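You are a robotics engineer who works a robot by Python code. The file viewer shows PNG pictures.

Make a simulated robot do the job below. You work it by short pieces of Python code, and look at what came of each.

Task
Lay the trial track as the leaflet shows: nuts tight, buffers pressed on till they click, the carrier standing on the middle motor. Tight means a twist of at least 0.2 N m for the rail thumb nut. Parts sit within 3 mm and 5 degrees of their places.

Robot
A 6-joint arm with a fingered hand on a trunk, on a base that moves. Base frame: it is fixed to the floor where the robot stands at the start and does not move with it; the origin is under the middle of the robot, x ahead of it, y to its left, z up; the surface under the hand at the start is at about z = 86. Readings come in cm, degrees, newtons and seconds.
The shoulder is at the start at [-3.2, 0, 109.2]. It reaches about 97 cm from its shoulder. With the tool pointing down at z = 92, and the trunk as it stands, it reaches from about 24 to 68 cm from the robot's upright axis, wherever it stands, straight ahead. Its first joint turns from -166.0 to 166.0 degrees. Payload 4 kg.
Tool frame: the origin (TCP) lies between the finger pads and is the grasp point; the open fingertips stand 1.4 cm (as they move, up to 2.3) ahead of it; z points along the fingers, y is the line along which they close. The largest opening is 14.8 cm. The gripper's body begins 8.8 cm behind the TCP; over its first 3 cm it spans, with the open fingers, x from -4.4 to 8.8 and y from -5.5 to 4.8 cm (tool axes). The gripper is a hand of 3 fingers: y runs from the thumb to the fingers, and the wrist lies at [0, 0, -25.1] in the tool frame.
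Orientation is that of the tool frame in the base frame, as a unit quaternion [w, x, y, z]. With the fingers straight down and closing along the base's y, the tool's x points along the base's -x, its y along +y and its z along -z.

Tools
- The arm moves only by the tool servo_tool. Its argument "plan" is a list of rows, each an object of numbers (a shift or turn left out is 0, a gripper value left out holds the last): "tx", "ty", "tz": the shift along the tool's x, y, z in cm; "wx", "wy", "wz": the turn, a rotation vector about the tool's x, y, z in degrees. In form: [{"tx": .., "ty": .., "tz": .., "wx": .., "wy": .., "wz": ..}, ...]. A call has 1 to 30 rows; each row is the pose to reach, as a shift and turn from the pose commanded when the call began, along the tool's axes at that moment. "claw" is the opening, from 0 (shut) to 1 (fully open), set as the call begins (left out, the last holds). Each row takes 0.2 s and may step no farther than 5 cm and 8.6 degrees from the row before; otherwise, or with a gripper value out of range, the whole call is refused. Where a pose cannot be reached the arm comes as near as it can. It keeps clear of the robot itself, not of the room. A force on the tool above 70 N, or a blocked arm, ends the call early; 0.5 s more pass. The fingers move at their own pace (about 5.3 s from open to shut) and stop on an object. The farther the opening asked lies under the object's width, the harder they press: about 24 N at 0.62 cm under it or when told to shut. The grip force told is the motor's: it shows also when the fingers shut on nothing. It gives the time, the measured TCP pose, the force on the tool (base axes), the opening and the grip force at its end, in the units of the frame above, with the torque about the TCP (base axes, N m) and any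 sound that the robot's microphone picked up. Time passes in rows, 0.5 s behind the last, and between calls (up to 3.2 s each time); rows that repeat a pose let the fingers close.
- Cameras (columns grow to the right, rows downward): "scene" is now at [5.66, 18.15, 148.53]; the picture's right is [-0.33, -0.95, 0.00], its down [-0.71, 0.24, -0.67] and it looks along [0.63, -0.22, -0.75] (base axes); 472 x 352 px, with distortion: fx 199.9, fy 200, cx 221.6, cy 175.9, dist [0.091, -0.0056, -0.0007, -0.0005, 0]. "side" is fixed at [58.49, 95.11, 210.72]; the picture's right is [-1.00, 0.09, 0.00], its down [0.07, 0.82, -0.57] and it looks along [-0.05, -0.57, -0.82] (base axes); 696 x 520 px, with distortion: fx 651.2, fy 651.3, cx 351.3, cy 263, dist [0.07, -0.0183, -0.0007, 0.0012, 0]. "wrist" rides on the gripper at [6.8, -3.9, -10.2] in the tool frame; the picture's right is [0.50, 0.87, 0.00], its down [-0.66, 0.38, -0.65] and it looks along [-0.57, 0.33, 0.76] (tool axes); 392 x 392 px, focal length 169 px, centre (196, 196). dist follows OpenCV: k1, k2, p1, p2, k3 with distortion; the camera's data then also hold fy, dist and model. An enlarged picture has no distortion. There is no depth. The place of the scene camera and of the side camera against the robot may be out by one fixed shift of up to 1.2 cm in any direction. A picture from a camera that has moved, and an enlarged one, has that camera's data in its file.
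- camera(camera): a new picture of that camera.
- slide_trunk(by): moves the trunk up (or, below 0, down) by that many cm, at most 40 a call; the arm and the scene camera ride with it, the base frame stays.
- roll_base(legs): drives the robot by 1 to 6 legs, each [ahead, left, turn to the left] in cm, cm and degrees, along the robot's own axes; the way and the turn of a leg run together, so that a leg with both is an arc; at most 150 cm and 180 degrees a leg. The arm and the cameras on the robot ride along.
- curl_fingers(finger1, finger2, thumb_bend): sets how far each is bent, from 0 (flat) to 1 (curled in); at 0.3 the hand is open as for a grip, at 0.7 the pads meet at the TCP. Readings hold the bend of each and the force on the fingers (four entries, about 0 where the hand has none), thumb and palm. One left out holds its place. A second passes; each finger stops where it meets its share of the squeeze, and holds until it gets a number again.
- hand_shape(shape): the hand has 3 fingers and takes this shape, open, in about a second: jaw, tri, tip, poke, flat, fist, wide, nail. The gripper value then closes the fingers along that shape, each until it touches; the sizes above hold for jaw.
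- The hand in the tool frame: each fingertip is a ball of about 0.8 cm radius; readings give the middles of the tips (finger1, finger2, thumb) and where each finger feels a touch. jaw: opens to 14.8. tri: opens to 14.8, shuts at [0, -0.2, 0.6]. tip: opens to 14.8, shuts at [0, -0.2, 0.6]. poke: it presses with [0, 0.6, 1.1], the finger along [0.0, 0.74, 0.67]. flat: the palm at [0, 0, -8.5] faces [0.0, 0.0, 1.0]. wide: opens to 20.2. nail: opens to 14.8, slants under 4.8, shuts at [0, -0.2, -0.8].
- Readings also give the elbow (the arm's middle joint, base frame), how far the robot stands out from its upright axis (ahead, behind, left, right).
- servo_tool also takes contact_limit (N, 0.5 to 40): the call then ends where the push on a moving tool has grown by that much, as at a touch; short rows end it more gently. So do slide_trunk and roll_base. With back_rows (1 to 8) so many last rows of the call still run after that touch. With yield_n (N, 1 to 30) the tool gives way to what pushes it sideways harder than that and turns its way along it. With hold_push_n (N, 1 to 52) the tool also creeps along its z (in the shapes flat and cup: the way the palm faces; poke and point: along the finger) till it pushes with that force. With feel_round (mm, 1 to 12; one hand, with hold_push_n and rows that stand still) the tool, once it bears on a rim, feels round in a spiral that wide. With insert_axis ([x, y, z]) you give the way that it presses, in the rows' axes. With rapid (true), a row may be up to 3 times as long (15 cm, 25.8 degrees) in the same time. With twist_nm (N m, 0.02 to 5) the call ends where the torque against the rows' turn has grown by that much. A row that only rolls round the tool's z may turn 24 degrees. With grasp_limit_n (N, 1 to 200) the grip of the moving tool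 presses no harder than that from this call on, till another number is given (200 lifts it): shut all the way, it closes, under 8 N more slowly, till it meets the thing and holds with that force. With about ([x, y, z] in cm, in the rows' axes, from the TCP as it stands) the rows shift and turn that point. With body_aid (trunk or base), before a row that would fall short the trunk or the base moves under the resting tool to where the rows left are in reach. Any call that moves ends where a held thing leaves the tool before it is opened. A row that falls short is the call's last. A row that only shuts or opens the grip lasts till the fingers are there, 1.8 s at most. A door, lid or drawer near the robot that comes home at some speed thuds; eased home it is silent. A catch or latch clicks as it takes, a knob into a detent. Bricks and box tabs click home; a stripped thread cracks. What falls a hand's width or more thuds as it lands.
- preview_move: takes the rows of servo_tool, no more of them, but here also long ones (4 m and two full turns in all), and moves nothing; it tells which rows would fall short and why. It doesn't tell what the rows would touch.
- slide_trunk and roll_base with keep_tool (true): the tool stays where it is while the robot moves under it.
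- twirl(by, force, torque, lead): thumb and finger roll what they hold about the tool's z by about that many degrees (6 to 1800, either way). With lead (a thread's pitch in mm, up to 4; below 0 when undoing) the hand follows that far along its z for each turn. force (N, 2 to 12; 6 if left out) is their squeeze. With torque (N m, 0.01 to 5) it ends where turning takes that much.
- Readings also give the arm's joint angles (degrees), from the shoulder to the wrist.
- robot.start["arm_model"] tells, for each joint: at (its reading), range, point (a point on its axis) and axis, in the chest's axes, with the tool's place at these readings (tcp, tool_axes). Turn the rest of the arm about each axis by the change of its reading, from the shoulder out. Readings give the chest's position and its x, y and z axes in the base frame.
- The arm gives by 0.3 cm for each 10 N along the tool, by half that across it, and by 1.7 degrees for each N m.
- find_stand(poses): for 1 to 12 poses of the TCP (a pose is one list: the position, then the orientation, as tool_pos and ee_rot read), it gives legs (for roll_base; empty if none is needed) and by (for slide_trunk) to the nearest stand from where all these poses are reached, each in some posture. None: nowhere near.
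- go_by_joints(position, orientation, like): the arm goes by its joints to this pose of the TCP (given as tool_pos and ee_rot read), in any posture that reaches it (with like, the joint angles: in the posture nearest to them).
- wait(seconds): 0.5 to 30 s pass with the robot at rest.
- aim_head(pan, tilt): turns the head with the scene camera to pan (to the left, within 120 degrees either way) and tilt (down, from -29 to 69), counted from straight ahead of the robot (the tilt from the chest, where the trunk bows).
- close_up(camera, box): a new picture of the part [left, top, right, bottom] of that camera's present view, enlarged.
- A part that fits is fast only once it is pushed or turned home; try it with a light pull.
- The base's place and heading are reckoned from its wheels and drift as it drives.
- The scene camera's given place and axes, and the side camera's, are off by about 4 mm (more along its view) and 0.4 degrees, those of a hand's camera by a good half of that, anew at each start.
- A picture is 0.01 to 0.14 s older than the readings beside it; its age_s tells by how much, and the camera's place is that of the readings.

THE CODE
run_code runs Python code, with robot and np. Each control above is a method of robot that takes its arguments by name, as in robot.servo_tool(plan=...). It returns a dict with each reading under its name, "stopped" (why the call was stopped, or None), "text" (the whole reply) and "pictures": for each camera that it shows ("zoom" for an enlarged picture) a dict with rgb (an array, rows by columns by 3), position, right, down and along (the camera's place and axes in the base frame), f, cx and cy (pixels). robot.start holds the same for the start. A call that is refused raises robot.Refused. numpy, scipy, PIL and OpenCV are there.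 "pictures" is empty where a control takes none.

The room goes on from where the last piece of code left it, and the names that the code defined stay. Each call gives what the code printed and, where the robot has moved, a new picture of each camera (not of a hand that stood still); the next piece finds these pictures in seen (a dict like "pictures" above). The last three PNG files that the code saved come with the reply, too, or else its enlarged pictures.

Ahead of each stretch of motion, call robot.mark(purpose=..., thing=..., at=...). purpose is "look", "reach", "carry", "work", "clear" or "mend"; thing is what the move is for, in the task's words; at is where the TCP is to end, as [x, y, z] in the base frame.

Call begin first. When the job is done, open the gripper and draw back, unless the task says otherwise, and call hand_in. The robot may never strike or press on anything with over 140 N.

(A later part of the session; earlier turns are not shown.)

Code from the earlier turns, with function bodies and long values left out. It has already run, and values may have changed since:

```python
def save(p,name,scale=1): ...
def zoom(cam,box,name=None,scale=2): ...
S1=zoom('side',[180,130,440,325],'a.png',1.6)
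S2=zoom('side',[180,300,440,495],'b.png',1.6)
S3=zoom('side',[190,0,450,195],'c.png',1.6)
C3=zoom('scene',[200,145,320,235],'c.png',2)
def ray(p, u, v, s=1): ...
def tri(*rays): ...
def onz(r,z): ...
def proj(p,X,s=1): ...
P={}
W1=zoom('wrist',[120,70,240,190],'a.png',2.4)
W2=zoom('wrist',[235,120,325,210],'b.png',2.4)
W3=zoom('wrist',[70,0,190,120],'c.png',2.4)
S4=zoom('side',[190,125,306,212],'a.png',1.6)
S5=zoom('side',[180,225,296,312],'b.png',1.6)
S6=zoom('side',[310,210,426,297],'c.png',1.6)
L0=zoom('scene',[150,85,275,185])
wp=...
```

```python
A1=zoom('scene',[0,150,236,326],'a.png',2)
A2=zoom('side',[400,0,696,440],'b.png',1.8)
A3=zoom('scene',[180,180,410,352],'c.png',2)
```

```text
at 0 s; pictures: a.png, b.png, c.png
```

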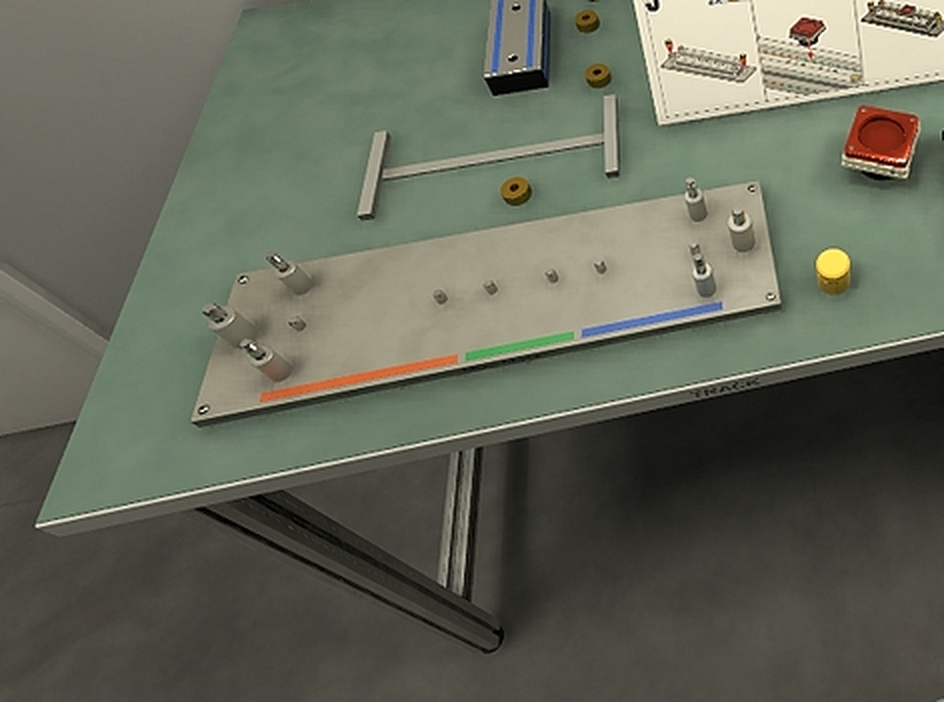

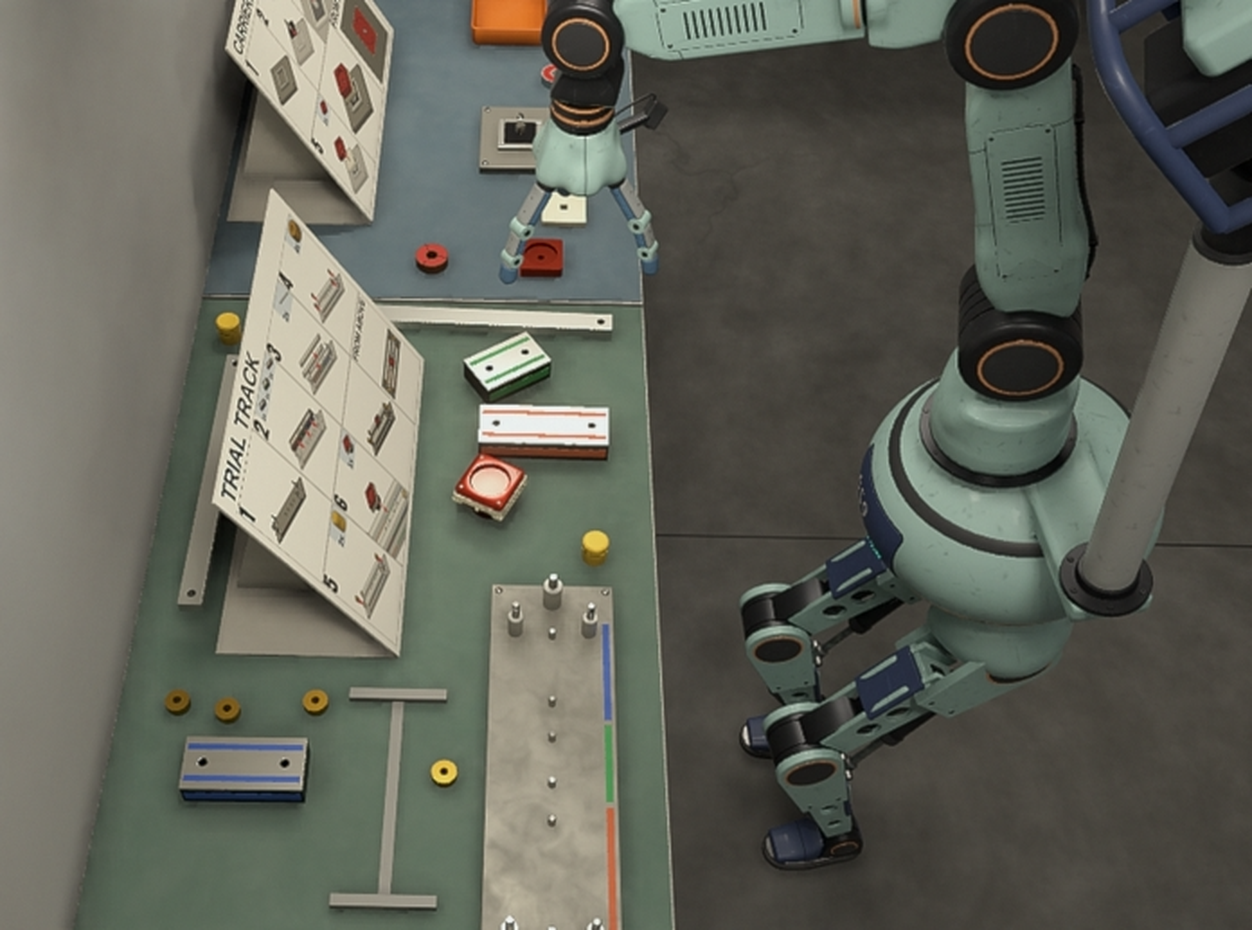

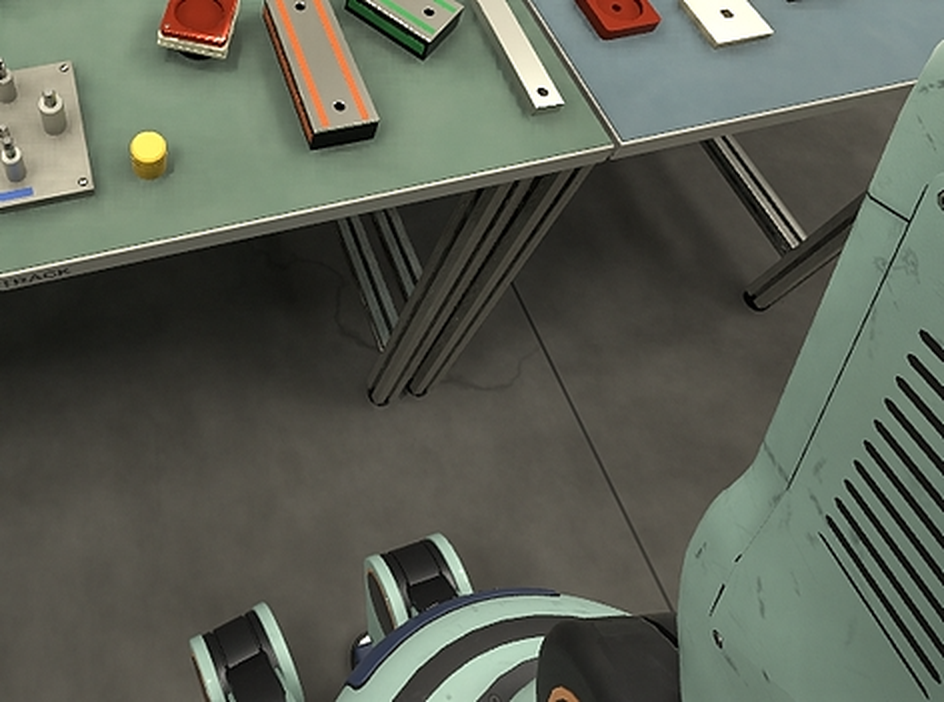

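```python
A4=zoom('scene',[0,0,472,352],'a.png',2.4)
A5=zoom('side',[0,0,696,520],'b.png',1.6)
A6=zoom('wrist',[0,0,392,392],'c.png',2.6)
```

```text
at 0 s; pictures: a.png, b.png, c.png
```

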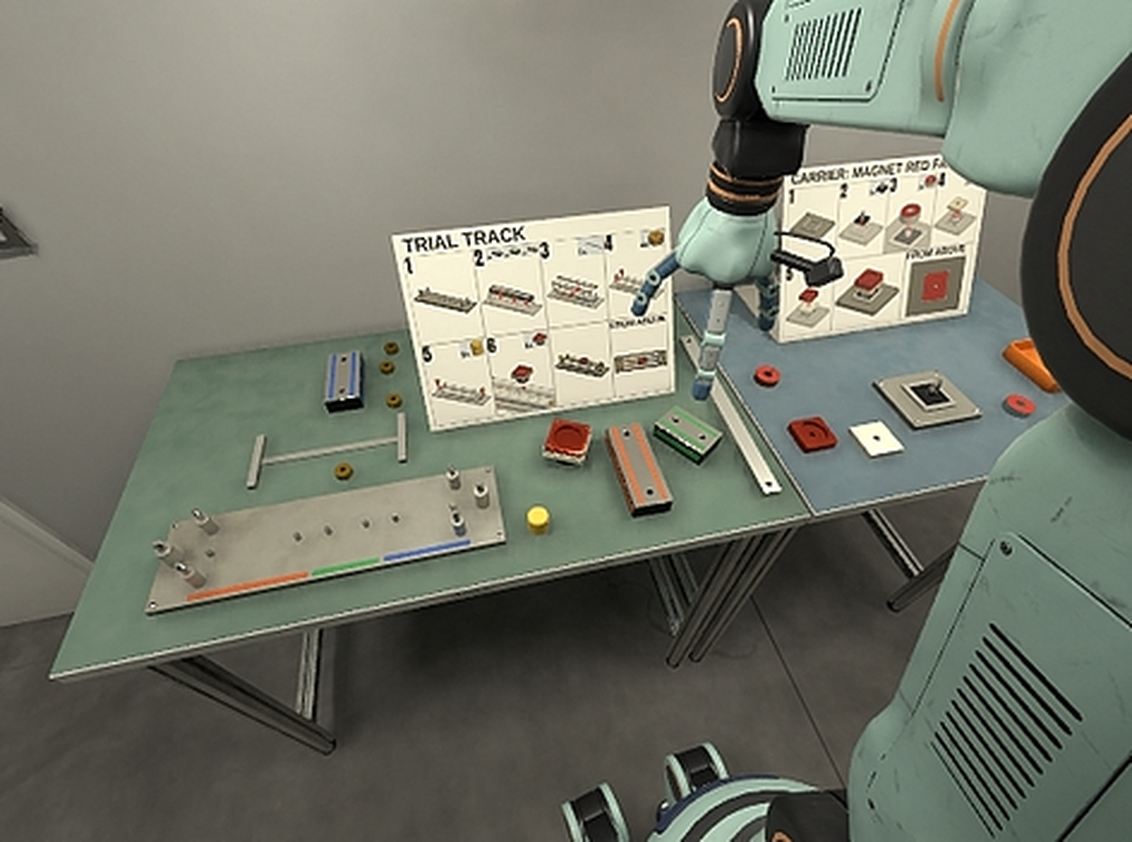

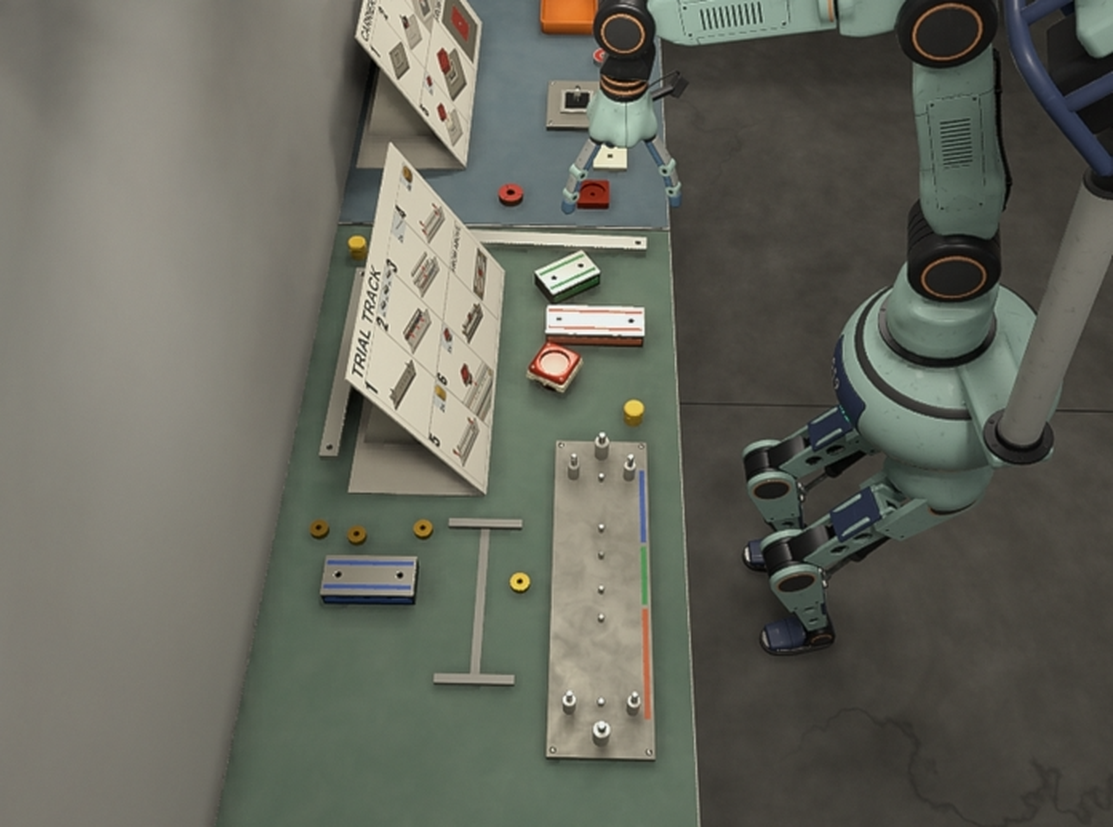

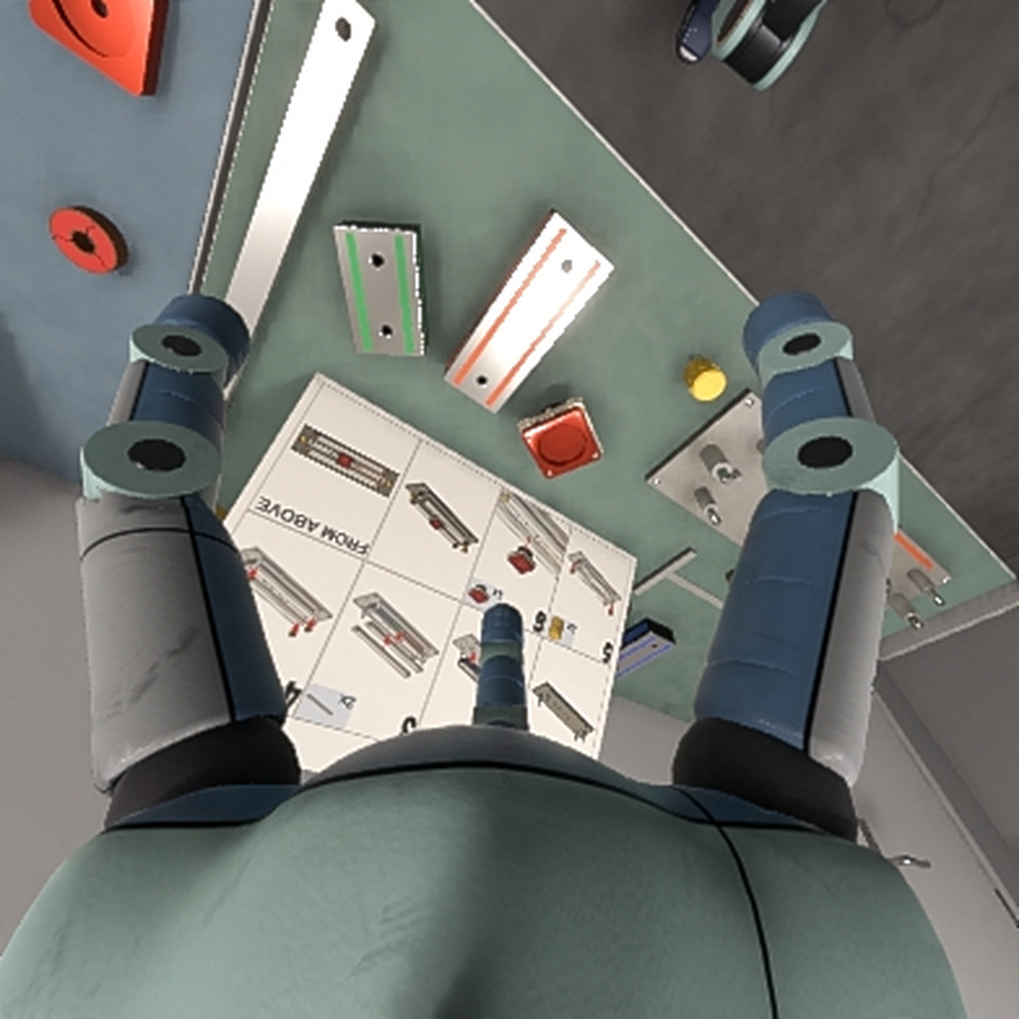

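```python
ang=np.arctan2(P['pin6'][0]-P['pin1'][0],P['pin6'][1]-P['pin1'][1]); print(np.degrees(ang), np.degrees(np.arctan2(P['bpost L'][0]-P['bpost R'][0],P['bpost L'][1]-P['bpost R'][1])))
ang=np.radians(6.45)
U=np.array([np.cos(ang),-np.sin(ang),0]);V=np.array([np.sin(ang),np.cos(ang),0]);Z=np.array([0,0,1.])
def uv(X): X=np.array(X,float); return np.array([X@U,X@V,X[2]])
def xy(u,v,z): return U*u+V*v+Z*z
print('wall floor',uv(onz(ray(A1,0,436,2),0)),uv(onz(ray(A1,75,422,2),0)))
print('leg L',uv(onz(ray(A1,492,645,2),0)),'leg R',uv(onz(ray(A3,379,398,2),0)),uv(onz(ray(A3,416,390,2),0)))
print('table corners',uv(onz(ray(A1,36,525,2),86)),uv(onz(ray(A1,243,10,2),86)),uv(onz(ray(A3,612,146,2),86)))
print('knee',tri(ray(A3,410,560,2),ray(A2,765,605,1.8)),tri(ray(A3,235,630,2),ray(A2,790,725,1.8)))
print('belly', [onz(ray(A2,862,490,1.8),z) for z in (75,80,85,90)])
for k in P: print(k,uv(P[k]))
print('leaf2 bl',uv(onz(ray(S3,431,452,1.6),86.2)),'leaf2 tl',uv(onz(ray(S3,139,97,1.6),112)))
print('red ring',uv(onz(ray(S3,552,514,1.6),87.3)))
print('I', [uv(onz(ray(S2,a,b,1.6),86.7)) for a,b in [(430,110),(625,114),(390,521),(604,527)]])
print({k:v for k,v in robot.start.items() if k not in('pictures','text','arm_model')})
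```

```text
6.4025985372198795 6.463306609133126
wall floor [ 90.02 156.44   0.  ] [ 89.89 144.43   0.  ]
leg L [38.19 68.82  0.  ] leg R [ 38.63 -22.08   0.  ] [ 38.47 -28.38   0.  ]
table corners [32.49 71.39 86.  ] [87.78 71.78 86.  ] [ 32.64 -24.57  86.  ]
knee (array([11.97, -8.33, 45.86]), [np.float64(0.004699317292980806), np.float64(0.0046993172929866815)]) (array([12.33, 10.29, 45.14]), [np.float64(0.19085245090817707), np.float64(0.19085245090817804)])
belly [array([ 4.96, -5.66, 75.  ]), array([ 6.94, -1.95, 80.  ]), array([ 8.91,  1.76, 85.  ]), array([10.88,  5.48, 90.  ])]
or h1 [50.57 -2.98 88.81]
or h2 [39.64 -2.83 88.77]
gr h1 [ 51.57 -11.34  88.9 ]
gr h2 [ 47.45 -14.12  88.79]
rail1 h [ 38.2  -20.88  87.19]
buf1 [39.43 13.22 88.53]
bl h1 [77.98 40.71 88.72]
bl h2 [69.99 40.61 88.71]
n1 [82.02 32.94 86.96]
n2 [76.85 33.71 86.9 ]
n3 [68.02 32.59 86.86]
n4 [54.62 40.18 86.82]
stud far R [47.83 23.9  91.98]
stud near R [40.18 23.85 92.01]
bpost R [44.01 20.25 91.76]
pin1 [44.04 24.43 87.99]
pin2 [44.03 32.4  87.96]
pin3 [44.05 36.37 87.88]
pin4 [44.05 41.33 87.85]
pin5 [44.04 45.33 87.83]
pin6 [44.02 56.3  87.8 ]
stud far L [47.85 56.91 91.79]
stud near L [40.16 56.88 91.73]
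bpost L [44.02 60.48 91.57]
plate c nearL [37.66 62.74 86.57]
plate c farL [50.45 62.76 86.67]
plate c farR [50.42 18.08 86.8 ]
leaf bl [59.9  26.82 86.29]
leaf br [ 59.67 -14.96  86.3 ]
leaf2 bl [ 67.85 -38.96  86.2 ] leaf2 tl [ 82.88 -39.63 112.  ]
red ring [ 59.54 -32.15  87.3 ]
I [array([64.58, 31.09, 86.7 ]), array([54.64, 31.07, 86.7 ]), array([64.53, 52.93, 86.7 ]), array([54.59, 52.97, 86.7 ])]
{'stopped': None, 'time_s': 0.0, 'tool_pos': [41.21, -11.2, 114.26], 'ee_rot': [0.0, 0.0, 1.0, 0.0], 'wrist_force': [0.4, 0.7, 0.4], 'wrist_torque': [0.03, 0.02, 0.01], 'width': 14.79, 'grasp_force': 0.1, 'shape': 'jaw', 'bend': [0.3, 0.3, 0.3], 'finger forces': [0.0, 0.0, 0.0, 0.0, 0.1, 0.0], 'fingertips': [[7.09, 4.09, 0.69], [-7.11, 4.09, 0.6], [-0.02, -8.24, 0.61]], 'joint angles': [15.9, 3.2, 0.0, 93.9, 2.6, 74.1, -106.4], 'elbow': [8.4, -1.41, 144.95], 'trunk travel left (down, up)': [-24.4, 7.3], 'robot x, y, heading': [-0.08, 0.19, 0.1], 'stands out': [49.5, 29.5, 35.4, 26.0], 'chest position': [-6.19, 0.02, 109.71], 'chest axes': [[0.9874, 0.0, -0.158], [0.0, 1.0, 0.0], [0.158, 0.0, 0.9874]], 'head pan, tilt': [-19.0, 48.2]}
at 0 s; pictures: none, as the robot has not moved
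```

```python
from scipy.spatial.transform import Rotation as Rot, Slerp
def q2R(q): return Rot.from_quat([q[1],q[2],q[3],q[0]]).as_matrix()
def R2q(R): x,y,z,w=Rot.from_matrix(R).as_quat(); return [float(w),float(x),float(y),float(z)]
def Rz(a): return Rot.from_euler('z',a,degrees=True).as_matrix()
R0=q2R([0,0,1,0])
def Rdown(yaw): return Rz(yaw)@R0   # yaw 0: tool y along base +y
st=dict(robot.start)
def row(p0,Ra,p,R):
    t=Ra.T@(np.array(p)-p0); w=Rot.from_matrix(Ra.T@R).as_rotvec(degrees=True)
    return dict(tx=float(t[0]),ty=float(t[1]),tz=float(t[2]),wx=float(w[0]),wy=float(w[1]),wz=float(w[2]))
p0=np.array(st['tool_pos']);Ra=q2R(st['ee_rot'])
r=robot.preview_move(plan=[row(p0,Ra,[45,0,100],Rdown(0)),row(p0,Ra,[49,45,92],Rdown(83))]); print(r)
for az in (20,35,45,55,65):
    for d in (28,32,40,50,60):
        p=[-3.2+d*np.cos(np.radians(az)),d*np.sin(np.radians(az)),92]
        r=robot.preview_move(plan=[row(p0,Ra,[45,0,100],Rdown(40)),row(p0,Ra,np.array(p)+[0,0,8],Rdown(83)),row(p0,Ra,p,Rdown(83))]); print(az,d,r['text'][:230])
print(robot.find_stand(poses=[list(xy(82,3.3,88.3))+R2q(Rdown(83.5))]))
```

```text
{'stopped': None, 'text': 'every row is in reach\nfingertips at the last pose, as now bent (base frame): [[44.1, 38.5, 91.3], [45.8, 52.6, 91.3], [57.1, 44.1, 91.3]]', 'every row is in reach': '', 'fingertips at the last pose, as now bent (base frame)': [[44.1, 38.5, 91.3], [45.8, 52.6, 91.3], [57.1, 44.1, 91.3]], 'pictures': {}}
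20 28 every row is in reach
fingertips at the last pose, as now bent (base frame): [[18.2, 3.1, 91.3], [19.9, 17.2, 91.3], [31.2, 8.6, 91.3]]
20 32 every row is in reach
fingertips at the last pose, as now bent (base frame): [[21.9, 4.4, 91.3], [23.7, 18.5, 91.3], [35.0, 10.0, 91.3]]
20 40 every row is in reach
fingertips at the last pose, as now bent (base frame): [[29.4, 7.2, 91.3], [31.2, 21.3, 91.3], [42.5, 12.7, 91.3]]
20 50 every row is in reach
fingertips at the last pose, as now bent (base frame): [[38.8, 10.6, 91.3], [40.6, 24.7, 91.3], [51.9, 16.2, 91.3]]
20 60 every row is in reach
fingertips at the last pose, as now bent (base frame): [[48.2, 14.0, 91.3], [50.0, 28.1, 91.3], [61.3, 19.6, 91.3]]
35 28 every row is in reach
fingertips at the last pose, as now bent (base frame): [[14.8, 9.6, 91.3], [16.5, 23.7, 91.3], [27.9, 15.1, 91.3]]
35 32 every row is in reach
fingertips at the last pose, as now bent (base frame): [[18.1, 11.9, 91.3], [19.8, 25.9, 91.3], [31.1, 17.4, 91.3]]
35 40 every row is in reach
fingertips at the last pose, as now bent (base frame): [[24.6, 16.4, 91.3], [26.4, 30.5, 91.3], [37.7, 22.0, 91.3]]
35 50 every row is in reach
fingertips at the last pose, as now bent (base frame): [[32.8, 22.2, 91.3], [34.5, 36.3, 91.3], [45.9, 27.7, 91.3]]
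35 60 every row is in reach
fingertips at the last pose, as now bent (base frame): [[41.0, 27.9, 91.3], [42.7, 42.0, 91.3], [54.1, 33.5, 91.3]]
45 28 every row is in reach
fingertips at the last pose, as now bent (base frame): [[11.7, 13.3, 91.3], [13.4, 27.4, 91.3], [24.7, 18.9, 91.3]]
45 32 every row is in reach
fingertips at the last pose, as now bent (base frame): [[14.5, 16.1, 91.3], [16.2, 30.2, 91.3], [27.6, 21.7, 91.3]]
45 40 every row is in reach
fingertips at the last pose, as now bent (base frame): [[20.1, 21.8, 91.3], [21.9, 35.9, 91.3], [33.2, 27.3, 91.3]]
45 50 every row is in reach
fingertips at the last pose, as now bent (base frame): [[27.2, 28.9, 91.3], [28.9, 43.0, 91.3], [40.3, 34.4, 91.3]]
45 60 every row is in reach
fingertips at the last pose, as now bent (base frame): [[34.3, 35.9, 91.3], [36.0, 50.0, 91.3], [47.4, 41.5, 91.3]]
55 28 every row is in reach
fingertips at the last pose, as now bent (base frame): [[7.9, 16.4, 91.3], [9.6, 30.5, 91.3], [21.0, 22.0, 91.3]]
55 32 every row is in reach
fingertips at the last pose, as now bent (base frame): [[10.2, 19.7, 91.3], [11.9, 33.8, 91.3], [23.3, 25.3, 91.3]]
55 40 every row is in reach
fingertips at the last pose, as now bent (base frame): [[14.8, 26.3, 91.3], [16.5, 40.4, 91.3], [27.9, 31.8, 91.3]]
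55 50 every row is in reach
fingertips at the last pose, as now bent (base frame): [[20.5, 34.5, 91.3], [22.3, 48.6, 91.3], [33.6, 40.0, 91.3]]
55 60 every row is in reach
fingertips at the last pose, as now bent (base frame): [[26.3, 42.7, 91.3], [28.0, 56.7, 91.3], [39.3, 48.2, 91.3]]
65 28 every row is in reach
fingertips at the last pose, as now bent (base frame): [[3.7, 18.9, 91.3], [5.4, 33.0, 91.3], [16.8, 24.4, 91.3]]
65 32 would fall short: row 3 (row 3: the arm would meet the robot's body; short by 3.1 cm and 0.0 degrees; another posture of the arm reaches the last pose; with body_aid the robot looks for a place from which the rows are in reach)
fi
65 40 every row is in reach
fingertips at the last pose, as now bent (base frame): [[8.8, 29.8, 91.3], [10.5, 43.8, 91.3], [21.8, 35.3, 91.3]]
65 50 every row is in reach
fingertips at the last pose, as now bent (base frame): [[13.0, 38.8, 91.3], [14.7, 52.9, 91.3], [26.1, 44.4, 91.3]]
65 60 every row is in reach
fingertips at the last pose, as now bent (base frame): [[17.2, 47.9, 91.3], [18.9, 62.0, 91.3], [30.3, 53.4, 91.3]]
{'stopped': None, 'text': 'legs: [[30.0, 7.5, 0.0]]\nby: -10.0', 'legs': [[30.0, 7.5, 0.0]], 'by': -10.0, 'pictures': {}}
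at 0 s; pictures: scene, wrist, side
```

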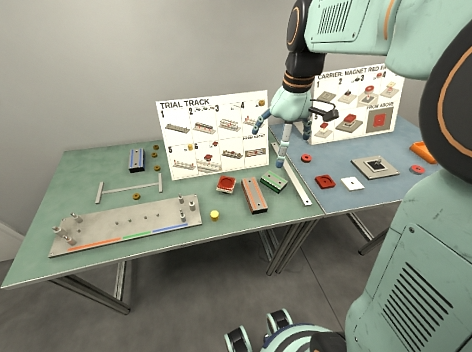

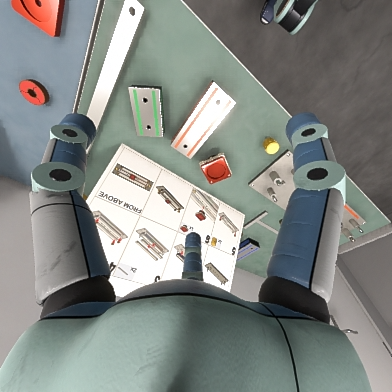

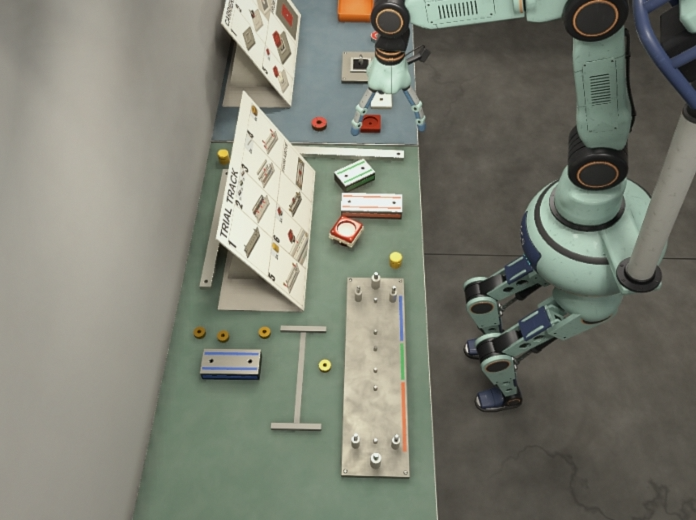

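```python
CMD={'p':np.array(st['tool_pos'],float),'R':q2R(st['ee_rot'])}
LOG=[]
def show(r,keys=('stopped','time_s','tool_pos','wrist_force','wrist_torque','width','grasp_force','bend','finger forces','fingertips','joint angles')):
    print({k:r.get(k) for k in keys})
    known=set(robot.start.keys())
    ex={k:v for k,v in r.items() if k not in known}
    if ex: print('  extra',ex)
    if 'ee_rot' in r:
        R=q2R(r['ee_rot']); print('  uv',uv(r['tool_pos']),'rot vs down',Rot.from_matrix(R@R0.T).as_euler('zxy',degrees=True))
def upd(r):
    global st
    st=r; LOG.append(r); return r
def path(wps,step=3.5,astep=7.5,blend=4.0,nmin=2,p0=None,Ra=None):
    # wps: list of (p,R); corners rounded, eased in and out
    p0=CMD['p'] if p0 is None else p0; Ra=CMD['R'] if Ra is None else Ra
    ps=[np.array(p0,float)]+[np.array(w[0],float) for w in wps]; Rs=[Ra]+[w[1] for w in wps]
    cost=[max(np.linalg.norm(ps[i+1]-ps[i])/step,np.degrees(Rot.from_matrix(Rs[i].T@Rs[i+1]).magnitude())/astep,1e-6) for i in range(len(wps))]
    T=np.r_[0,np.cumsum(cost)]; sl=Slerp(T,Rot.from_matrix(np.array(Rs))); ps=np.array(ps)
    lin=lambda t:np.array([np.interp(t,T,ps[:,k]) for k in range(3)])
    def pos(t):
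        for i in range(1,len(T)-1):
            b=min(blend/step,cost[i-1]/2,cost[i]/2)
            if abs(t-T[i])<b:
                s=(t-T[i]+b)/(2*b); return (1-s)**2*lin(T[i]-b)+2*s*(1-s)*ps[i]+s*s*lin(T[i]+b)
        return lin(t)
    n=nmin
    while True:
        w=np.array([min(1,(i+0.8)/2.2,(n-i-0.4)/2.6) for i in range(n)])
        if w.sum()>=T[-1]: break
        n+=1
    ts=np.minimum(np.cumsum(w)/w.sum()*T[-1],T[-1])
    return [(pos(t),sl(t).as_matrix()) for t in ts]
def run(poses,quiet=False,**kw):
    for i in range(0,len(poses),30):
        ch=poses[i:i+30]
        plan=[row(CMD['p'],CMD['R'],p,R) for p,R in ch]
        r=upd(robot.servo_tool(plan=plan,**kw))
        if r['stopped'] or 'hold_push_n' in kw or 'yield_n' in kw:
            CMD['p']=np.array(r['tool_pos'],float); CMD['R']=q2R(r['ee_rot']) if ('yield_n' in kw or np.degrees(Rot.from_matrix(q2R(r['ee_rot']).T@ch[-1][1]).magnitude())>0.8) else ch[-1][1]
            if r['stopped']: break
        else: CMD['p'],CMD['R']=ch[-1][0].copy(),ch[-1][1].copy()
    if not quiet: show(r)
    return r
def prev(poses):
    k=max(1,int(np.ceil(len(poses)/30))); ps=poses[::-1][::k][::-1]
    return robot.preview_move(plan=[row(CMD['p'],CMD['R'],p,R) for p,R in ps])['text'].split('\nfingertips')[0]
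def mark(purpose,thing,at): robot.mark(purpose=purpose,thing=thing,at=[float(round(a,2)) for a in at])
Rg=Rdown(-7.2)
oc=np.array([44.0,-8.45,88.8])
pg=oc+Rg[:,1]*1.8+Rg[:,0]*0.5
mark('reach','orange motor',pg)
ps=path([(pg+[0,0,6.5],Rg)],step=3)
print(len(ps),prev(ps))
import inspect
try: print(inspect.signature(robot.servo_tool))
except Exception as e: print(e)
r=run(ps,claw=0.78)
print(r['text'])
```

```text
9 every row is in reach
(**given)
{'stopped': None, 'time_s': 2.2, 'tool_pos': [43.69, -6.41, 95.19], 'wrist_force': [0.4, 0.6, 0.2], 'wrist_torque': [0.02, -0.03, -0.03], 'width': 11.35, 'grasp_force': 0.1, 'bend': [0.39, 0.39, 0.4], 'finger forces': [0.1, 0.0, 0.0, 0.1, 0.1, 0.0], 'fingertips': [[5.75, 3.33, 0.61], [-5.77, 3.15, 0.64], [0.03, -6.62, 0.54]], 'joint angles': [8.3, 16.7, 0.0, 107.9, 1.8, 46.4, -92.2]}
  extra {"joints allow a turn about the tool's z of": [260.0, -80.0]}
  uv [44.13 -1.46 95.19] rot vs down [-7.22 -0.01 -0.11]
time_s: 2.2
tool_pos: [43.69, -6.41, 95.19]
ee_rot: [0.001, 0.063, 0.998, 0.0]
wrist_force: [0.4, 0.6, 0.2]
wrist_torque: [0.02, -0.03, -0.03]
width: 11.35
grasp_force: 0.1
shape: jaw
bend: [0.39, 0.39, 0.4]
finger forces: [0.1, 0.0, 0.0, 0.1, 0.1, 0.0]
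fingertips: [[5.75, 3.33, 0.61], [-5.77, 3.15, 0.64], [0.03, -6.62, 0.54]]
joint angles: [8.3, 16.7, 0.0, 107.9, 1.8, 46.4, -92.2]
elbow: [16.4, -2.23, 141.26]
joints allow a turn about the tool's z of: [260.0, -80.0]
trunk travel left (down, up): [-24.4, 7.3]
robot x, y, heading: [-0.08, 0.19, 0.1]
stands out: [51.7, 29.5, 35.4, 26.0]
chest position: [-6.18, 0.02, 109.71]
chest axes: [[0.9874, 0.0, -0.1581], [0.0, 1.0, 0.0], [0.1581, 0.0, 0.9874]]
head pan, tilt: [-19.0, 48.2]
at 2 s; pictures: scene, wrist, side
```

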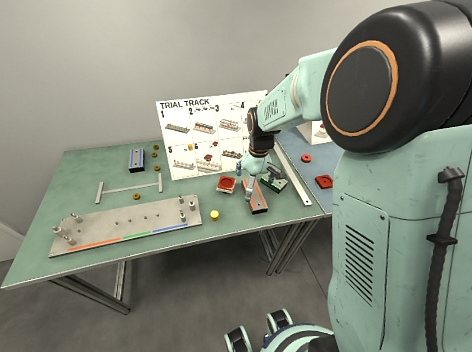

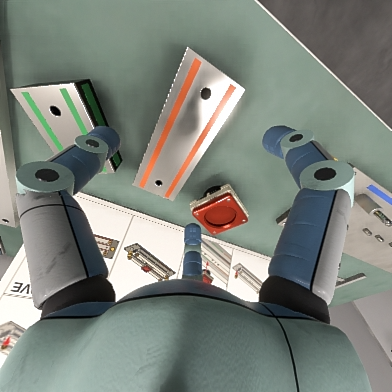

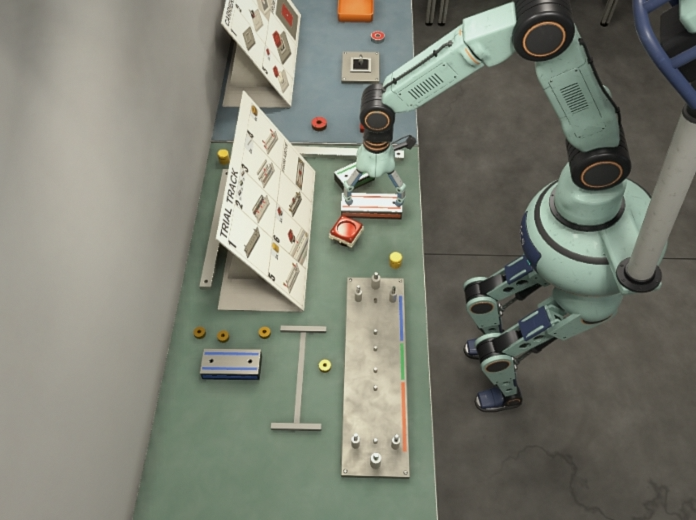

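```python
W4=zoom('wrist',[105,40,275,210],'a.png',2.4)
W5=zoom('wrist',[180,165,260,245],'b.png',2.4)
S7=zoom('side',[315,140,431,227],'c.png',1.6)
def camtool(p,r):
    R=q2R(r['ee_rot']); return R.T@(p['position']-np.array(r['tool_pos'])), R.T@np.array([p['right'],p['down'],p['along']]).T
np.set_printoptions(precision=3)
print(camtool(W4,st)); print(camtool(W1,robot.start)); print(st['ee_rot'],W4['position'],W5['position'],W4['right'].tolist())
```

```text
(array([  6.734,  -3.97 , -10.084]), array([[ 0.501, -0.655, -0.565],
       [ 0.865,  0.38 ,  0.327],
       [ 0.   , -0.653,  0.757]]))
(array([  6.91,  -3.91, -10.12]), array([[ 0.5  , -0.656, -0.565],
       [ 0.866,  0.378,  0.326],
       [-0.   , -0.653,  0.757]]))
[0.001, 0.063, 0.998, 0.0] [ 36.49  -9.5  105.26] [ 36.49  -9.5  105.26] [-0.3885, 0.9215, -0.0012]
at 2 s; pictures: a.png, b.png, c.png
```

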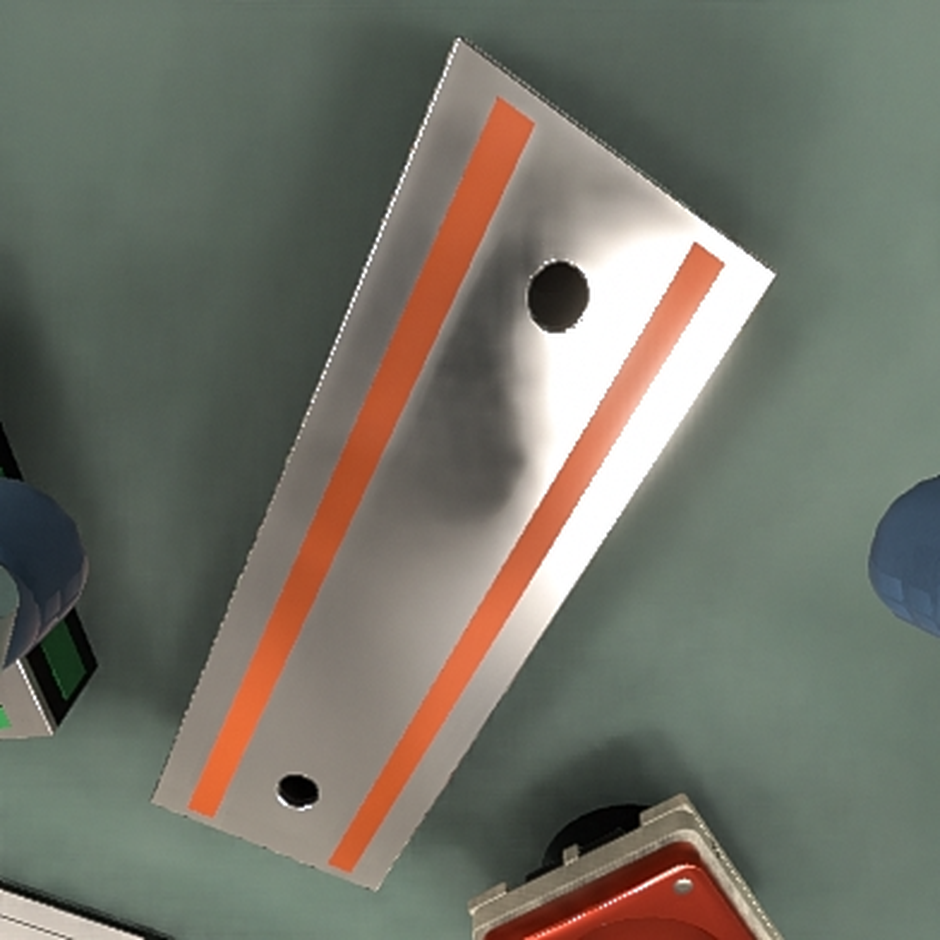

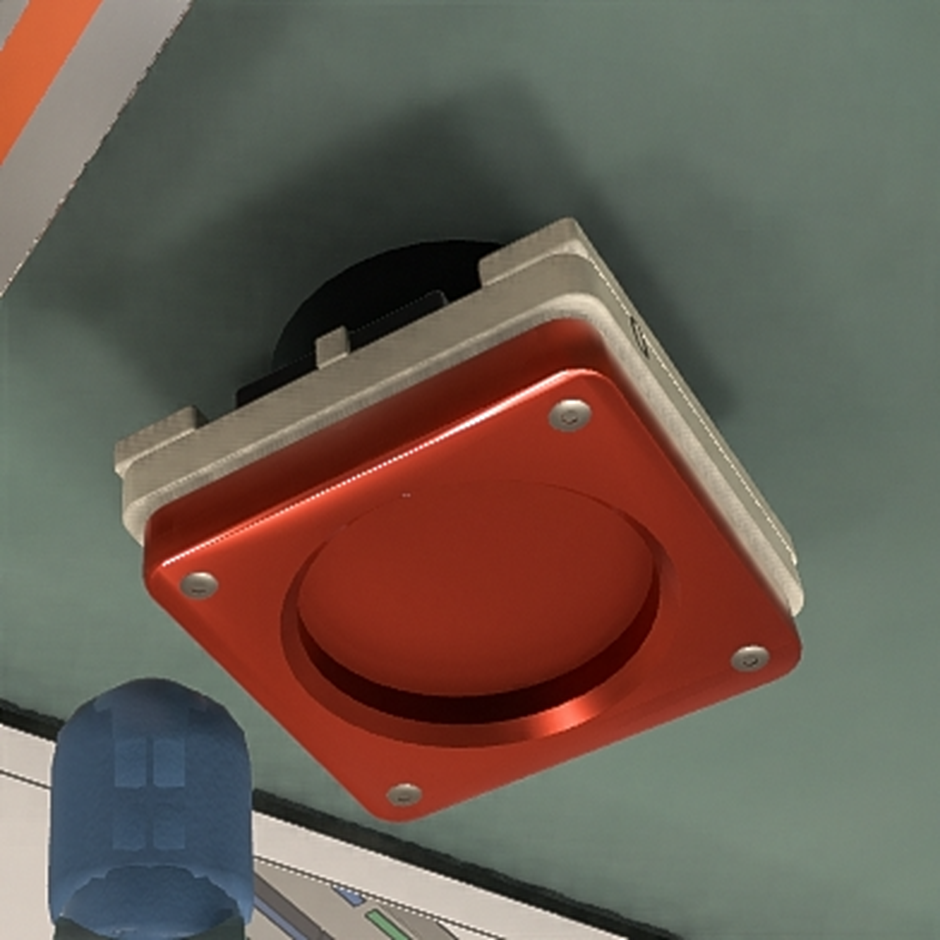

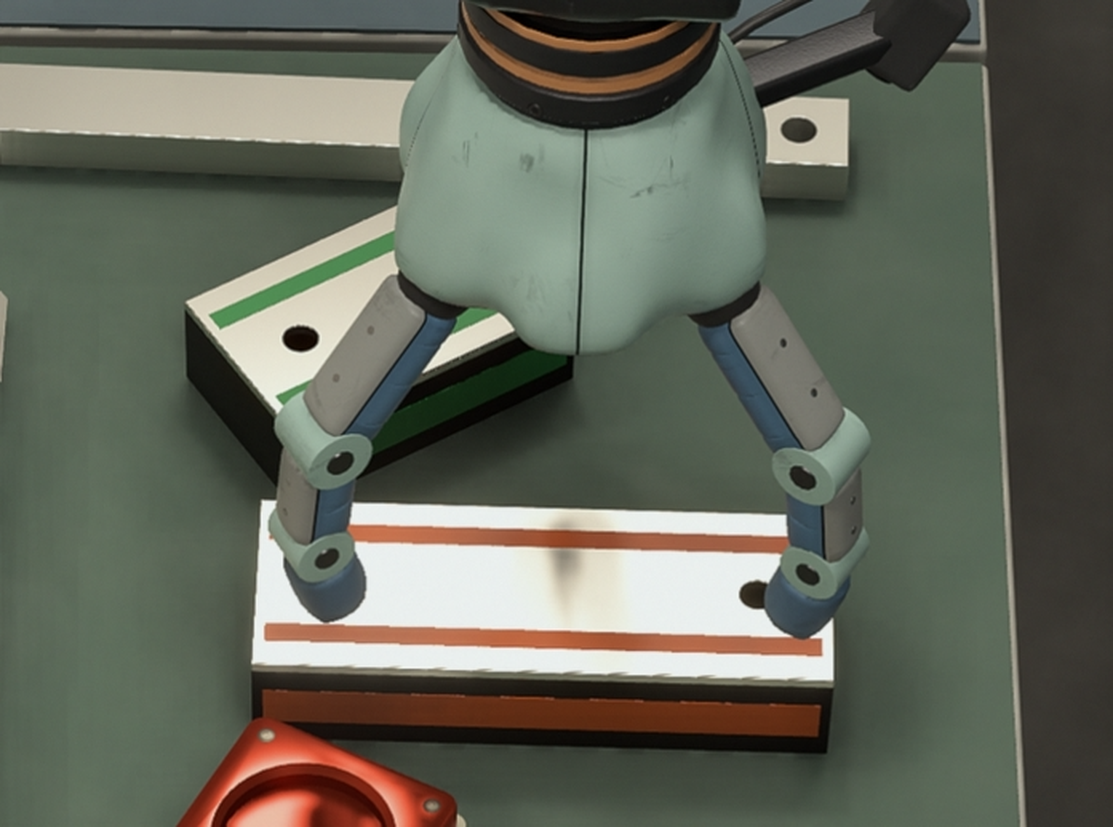

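```python
def ray(p,u,v,s=1):
    u=(u+0.5)/s; v=(v+0.5)/s
    d=np.array(p['along'])+np.array(p['right'])*(u-p['cx'])/p['f']+np.array(p['down'])*(v-p['cy'])/p.get('fy',p['f'])
    return np.array(p['position'],float), d/np.linalg.norm(d)
def proj(p,X,s=1):
    d=np.array(X,float)-p['position']
    z=d@p['along']
    u=p['cx']+p['f']*(d@p['right'])/z; v=p['cy']+p.get('fy',p['f'])*(d@p['down'])/z
    return np.stack([u*s-0.5,v*s-0.5],-1)
np.set_printoptions(precision=2)
T={}
for k,a,b in [('h1',(W1,512,597),(W4,298,791)),('h2',(W1,770,253),(W4,558,296)),
  ('c1',(W1,734,95),(W4,458,38)),('c2',(W1,907,258),(W4,776,274)),('c3',(W1,552,697),(W4,377,890)),('c4',(W1,395,593),(W4,151,800)),
  ('s1',(W1,753,131),(W4,498,96)),('s2',(W1,771,149),(W4,535,123)),('s3',(W1,861,232),(W4,695,241)),('s4',(W1,877,247),(W4,725,264)),
  ('s5',(W1,422,604),(W4,189,809)),('s6',(W1,439,615),(W4,213,818)),('s7',(W1,520,669),(W4,328,864)),('s8',(W1,536,680),(W4,350,873)),
  ('k1',(W1,653,769),(W5,199,585)),('k2',(W1,800,707),(W5,570,415)),('k3',(W1,854,826),(W5,750,659)),('k4',(W1,715,881),(W5,404,795))]:
    x,res=tri(ray(*a,2.4),ray(*b,2.4)); T[k]=x; print(k,x,np.array(res), onz(ray(*b,2.4),88.6 if k[0]!='k' else 89.8))
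print(np.linalg.norm(T['h1']-T['h2']))
```

```text
h1 [49.48 -9.01 88.7 ] [0.1 0.1] [49.62 -8.91 88.6 ]
h2 [38.79 -7.57 87.83] [0.09 0.09] [38.77 -7.64 88.6 ]
c1 [ 36.52 -10.16  87.58] [0.07 0.07] [ 36.57 -10.14  88.6 ]
c2 [37.42 -3.34 83.68] [0.05 0.05] [37.21 -4.7  88.6 ]
c3 [51.67 -6.5  88.68] [0.1 0.1] [51.78 -6.39 88.6 ]
c4 [ 51.1  -11.95  88.57] [0.09 0.09] [ 51.14 -11.87  88.6 ]
s1 [36.88 -9.39 87.7 ] [0.07 0.07] [36.92 -9.42 88.6 ]
s2 [36.97 -8.76 87.37] [0.06 0.06] [36.99 -8.83 88.6 ]
s3 [37.42 -5.45 85.83] [0.05 0.05] [37.32 -6.05 88.6 ]
s4 [37.69 -4.11 83.  ] [0.03 0.03] [37.4  -5.48 88.6 ]
s5 [ 51.02 -11.13  88.58] [0.1 0.1] [ 51.06 -11.05  88.6 ]
s6 [ 51.06 -10.57  88.59] [0.09 0.09] [ 51.11 -10.5   88.6 ]
s7 [51.35 -7.79 88.66] [0.07 0.07] [51.43 -7.71 88.6 ]
s8 [51.41 -7.22 88.67] [0.06 0.06] [51.5  -7.15 88.6 ]
k1 [51.54 -3.1  90.11] [0.06 0.06] [51.85 -2.9  89.8 ]
k2 [47.59 -0.61 90.24] [0.02 0.02] [47.91 -0.33 89.8 ]
k3 [50.12  3.25 90.21] [0.01 0.01] [50.49  3.6  89.8 ]
k4 [54.07  0.77 90.11] [0.04 0.04] [54.42  1.02 89.8 ]
10.828896986247855
at 2 s; pictures: none, as the robot has not moved
```

```python
Rg=Rdown(-6.8); oc=np.array([44.2,-8.3,88.5])
pg=oc+Rg[:,1]*1.18+Rg[:,0]*1.5; pg[2]=87.9
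mark('reach','orange motor',pg)
r=run(path([(pg+[0,0,3.5],Rg),(pg,Rg)],step=1.8,blend=2),claw=0.70,contact_limit=6)
Wa=zoom('wrist',[40,20,340,320],'a.png',2.4)
```

```text
{'stopped': None, 'time_s': 5.7, 'tool_pos': [42.86, -6.98, 87.95], 'wrist_force': [1.0, 0.3, 0.0], 'wrist_torque': [-0.01, -0.02, 0.0], 'width': 10.13, 'grasp_force': 0.1, 'bend': [0.42, 0.42, 0.43], 'finger forces': [0.1, 0.1, 0.0, 0.1, 0.0, 0.0], 'fingertips': [[5.21, 3.04, 0.6], [-5.12, 3.0, 0.59], [0.01, -5.99, 0.6]], 'joint angles': [8.8, 23.6, 0.0, 111.9, 2.4, 35.5, -93.9]}
  extra {"joints allow a turn about the tool's z of": [260.0, -80.0]}
  uv [43.37 -2.12 87.95] rot vs down [-6.77  0.    0.  ]
at 6 s; pictures: scene, wrist, side, a.png
```

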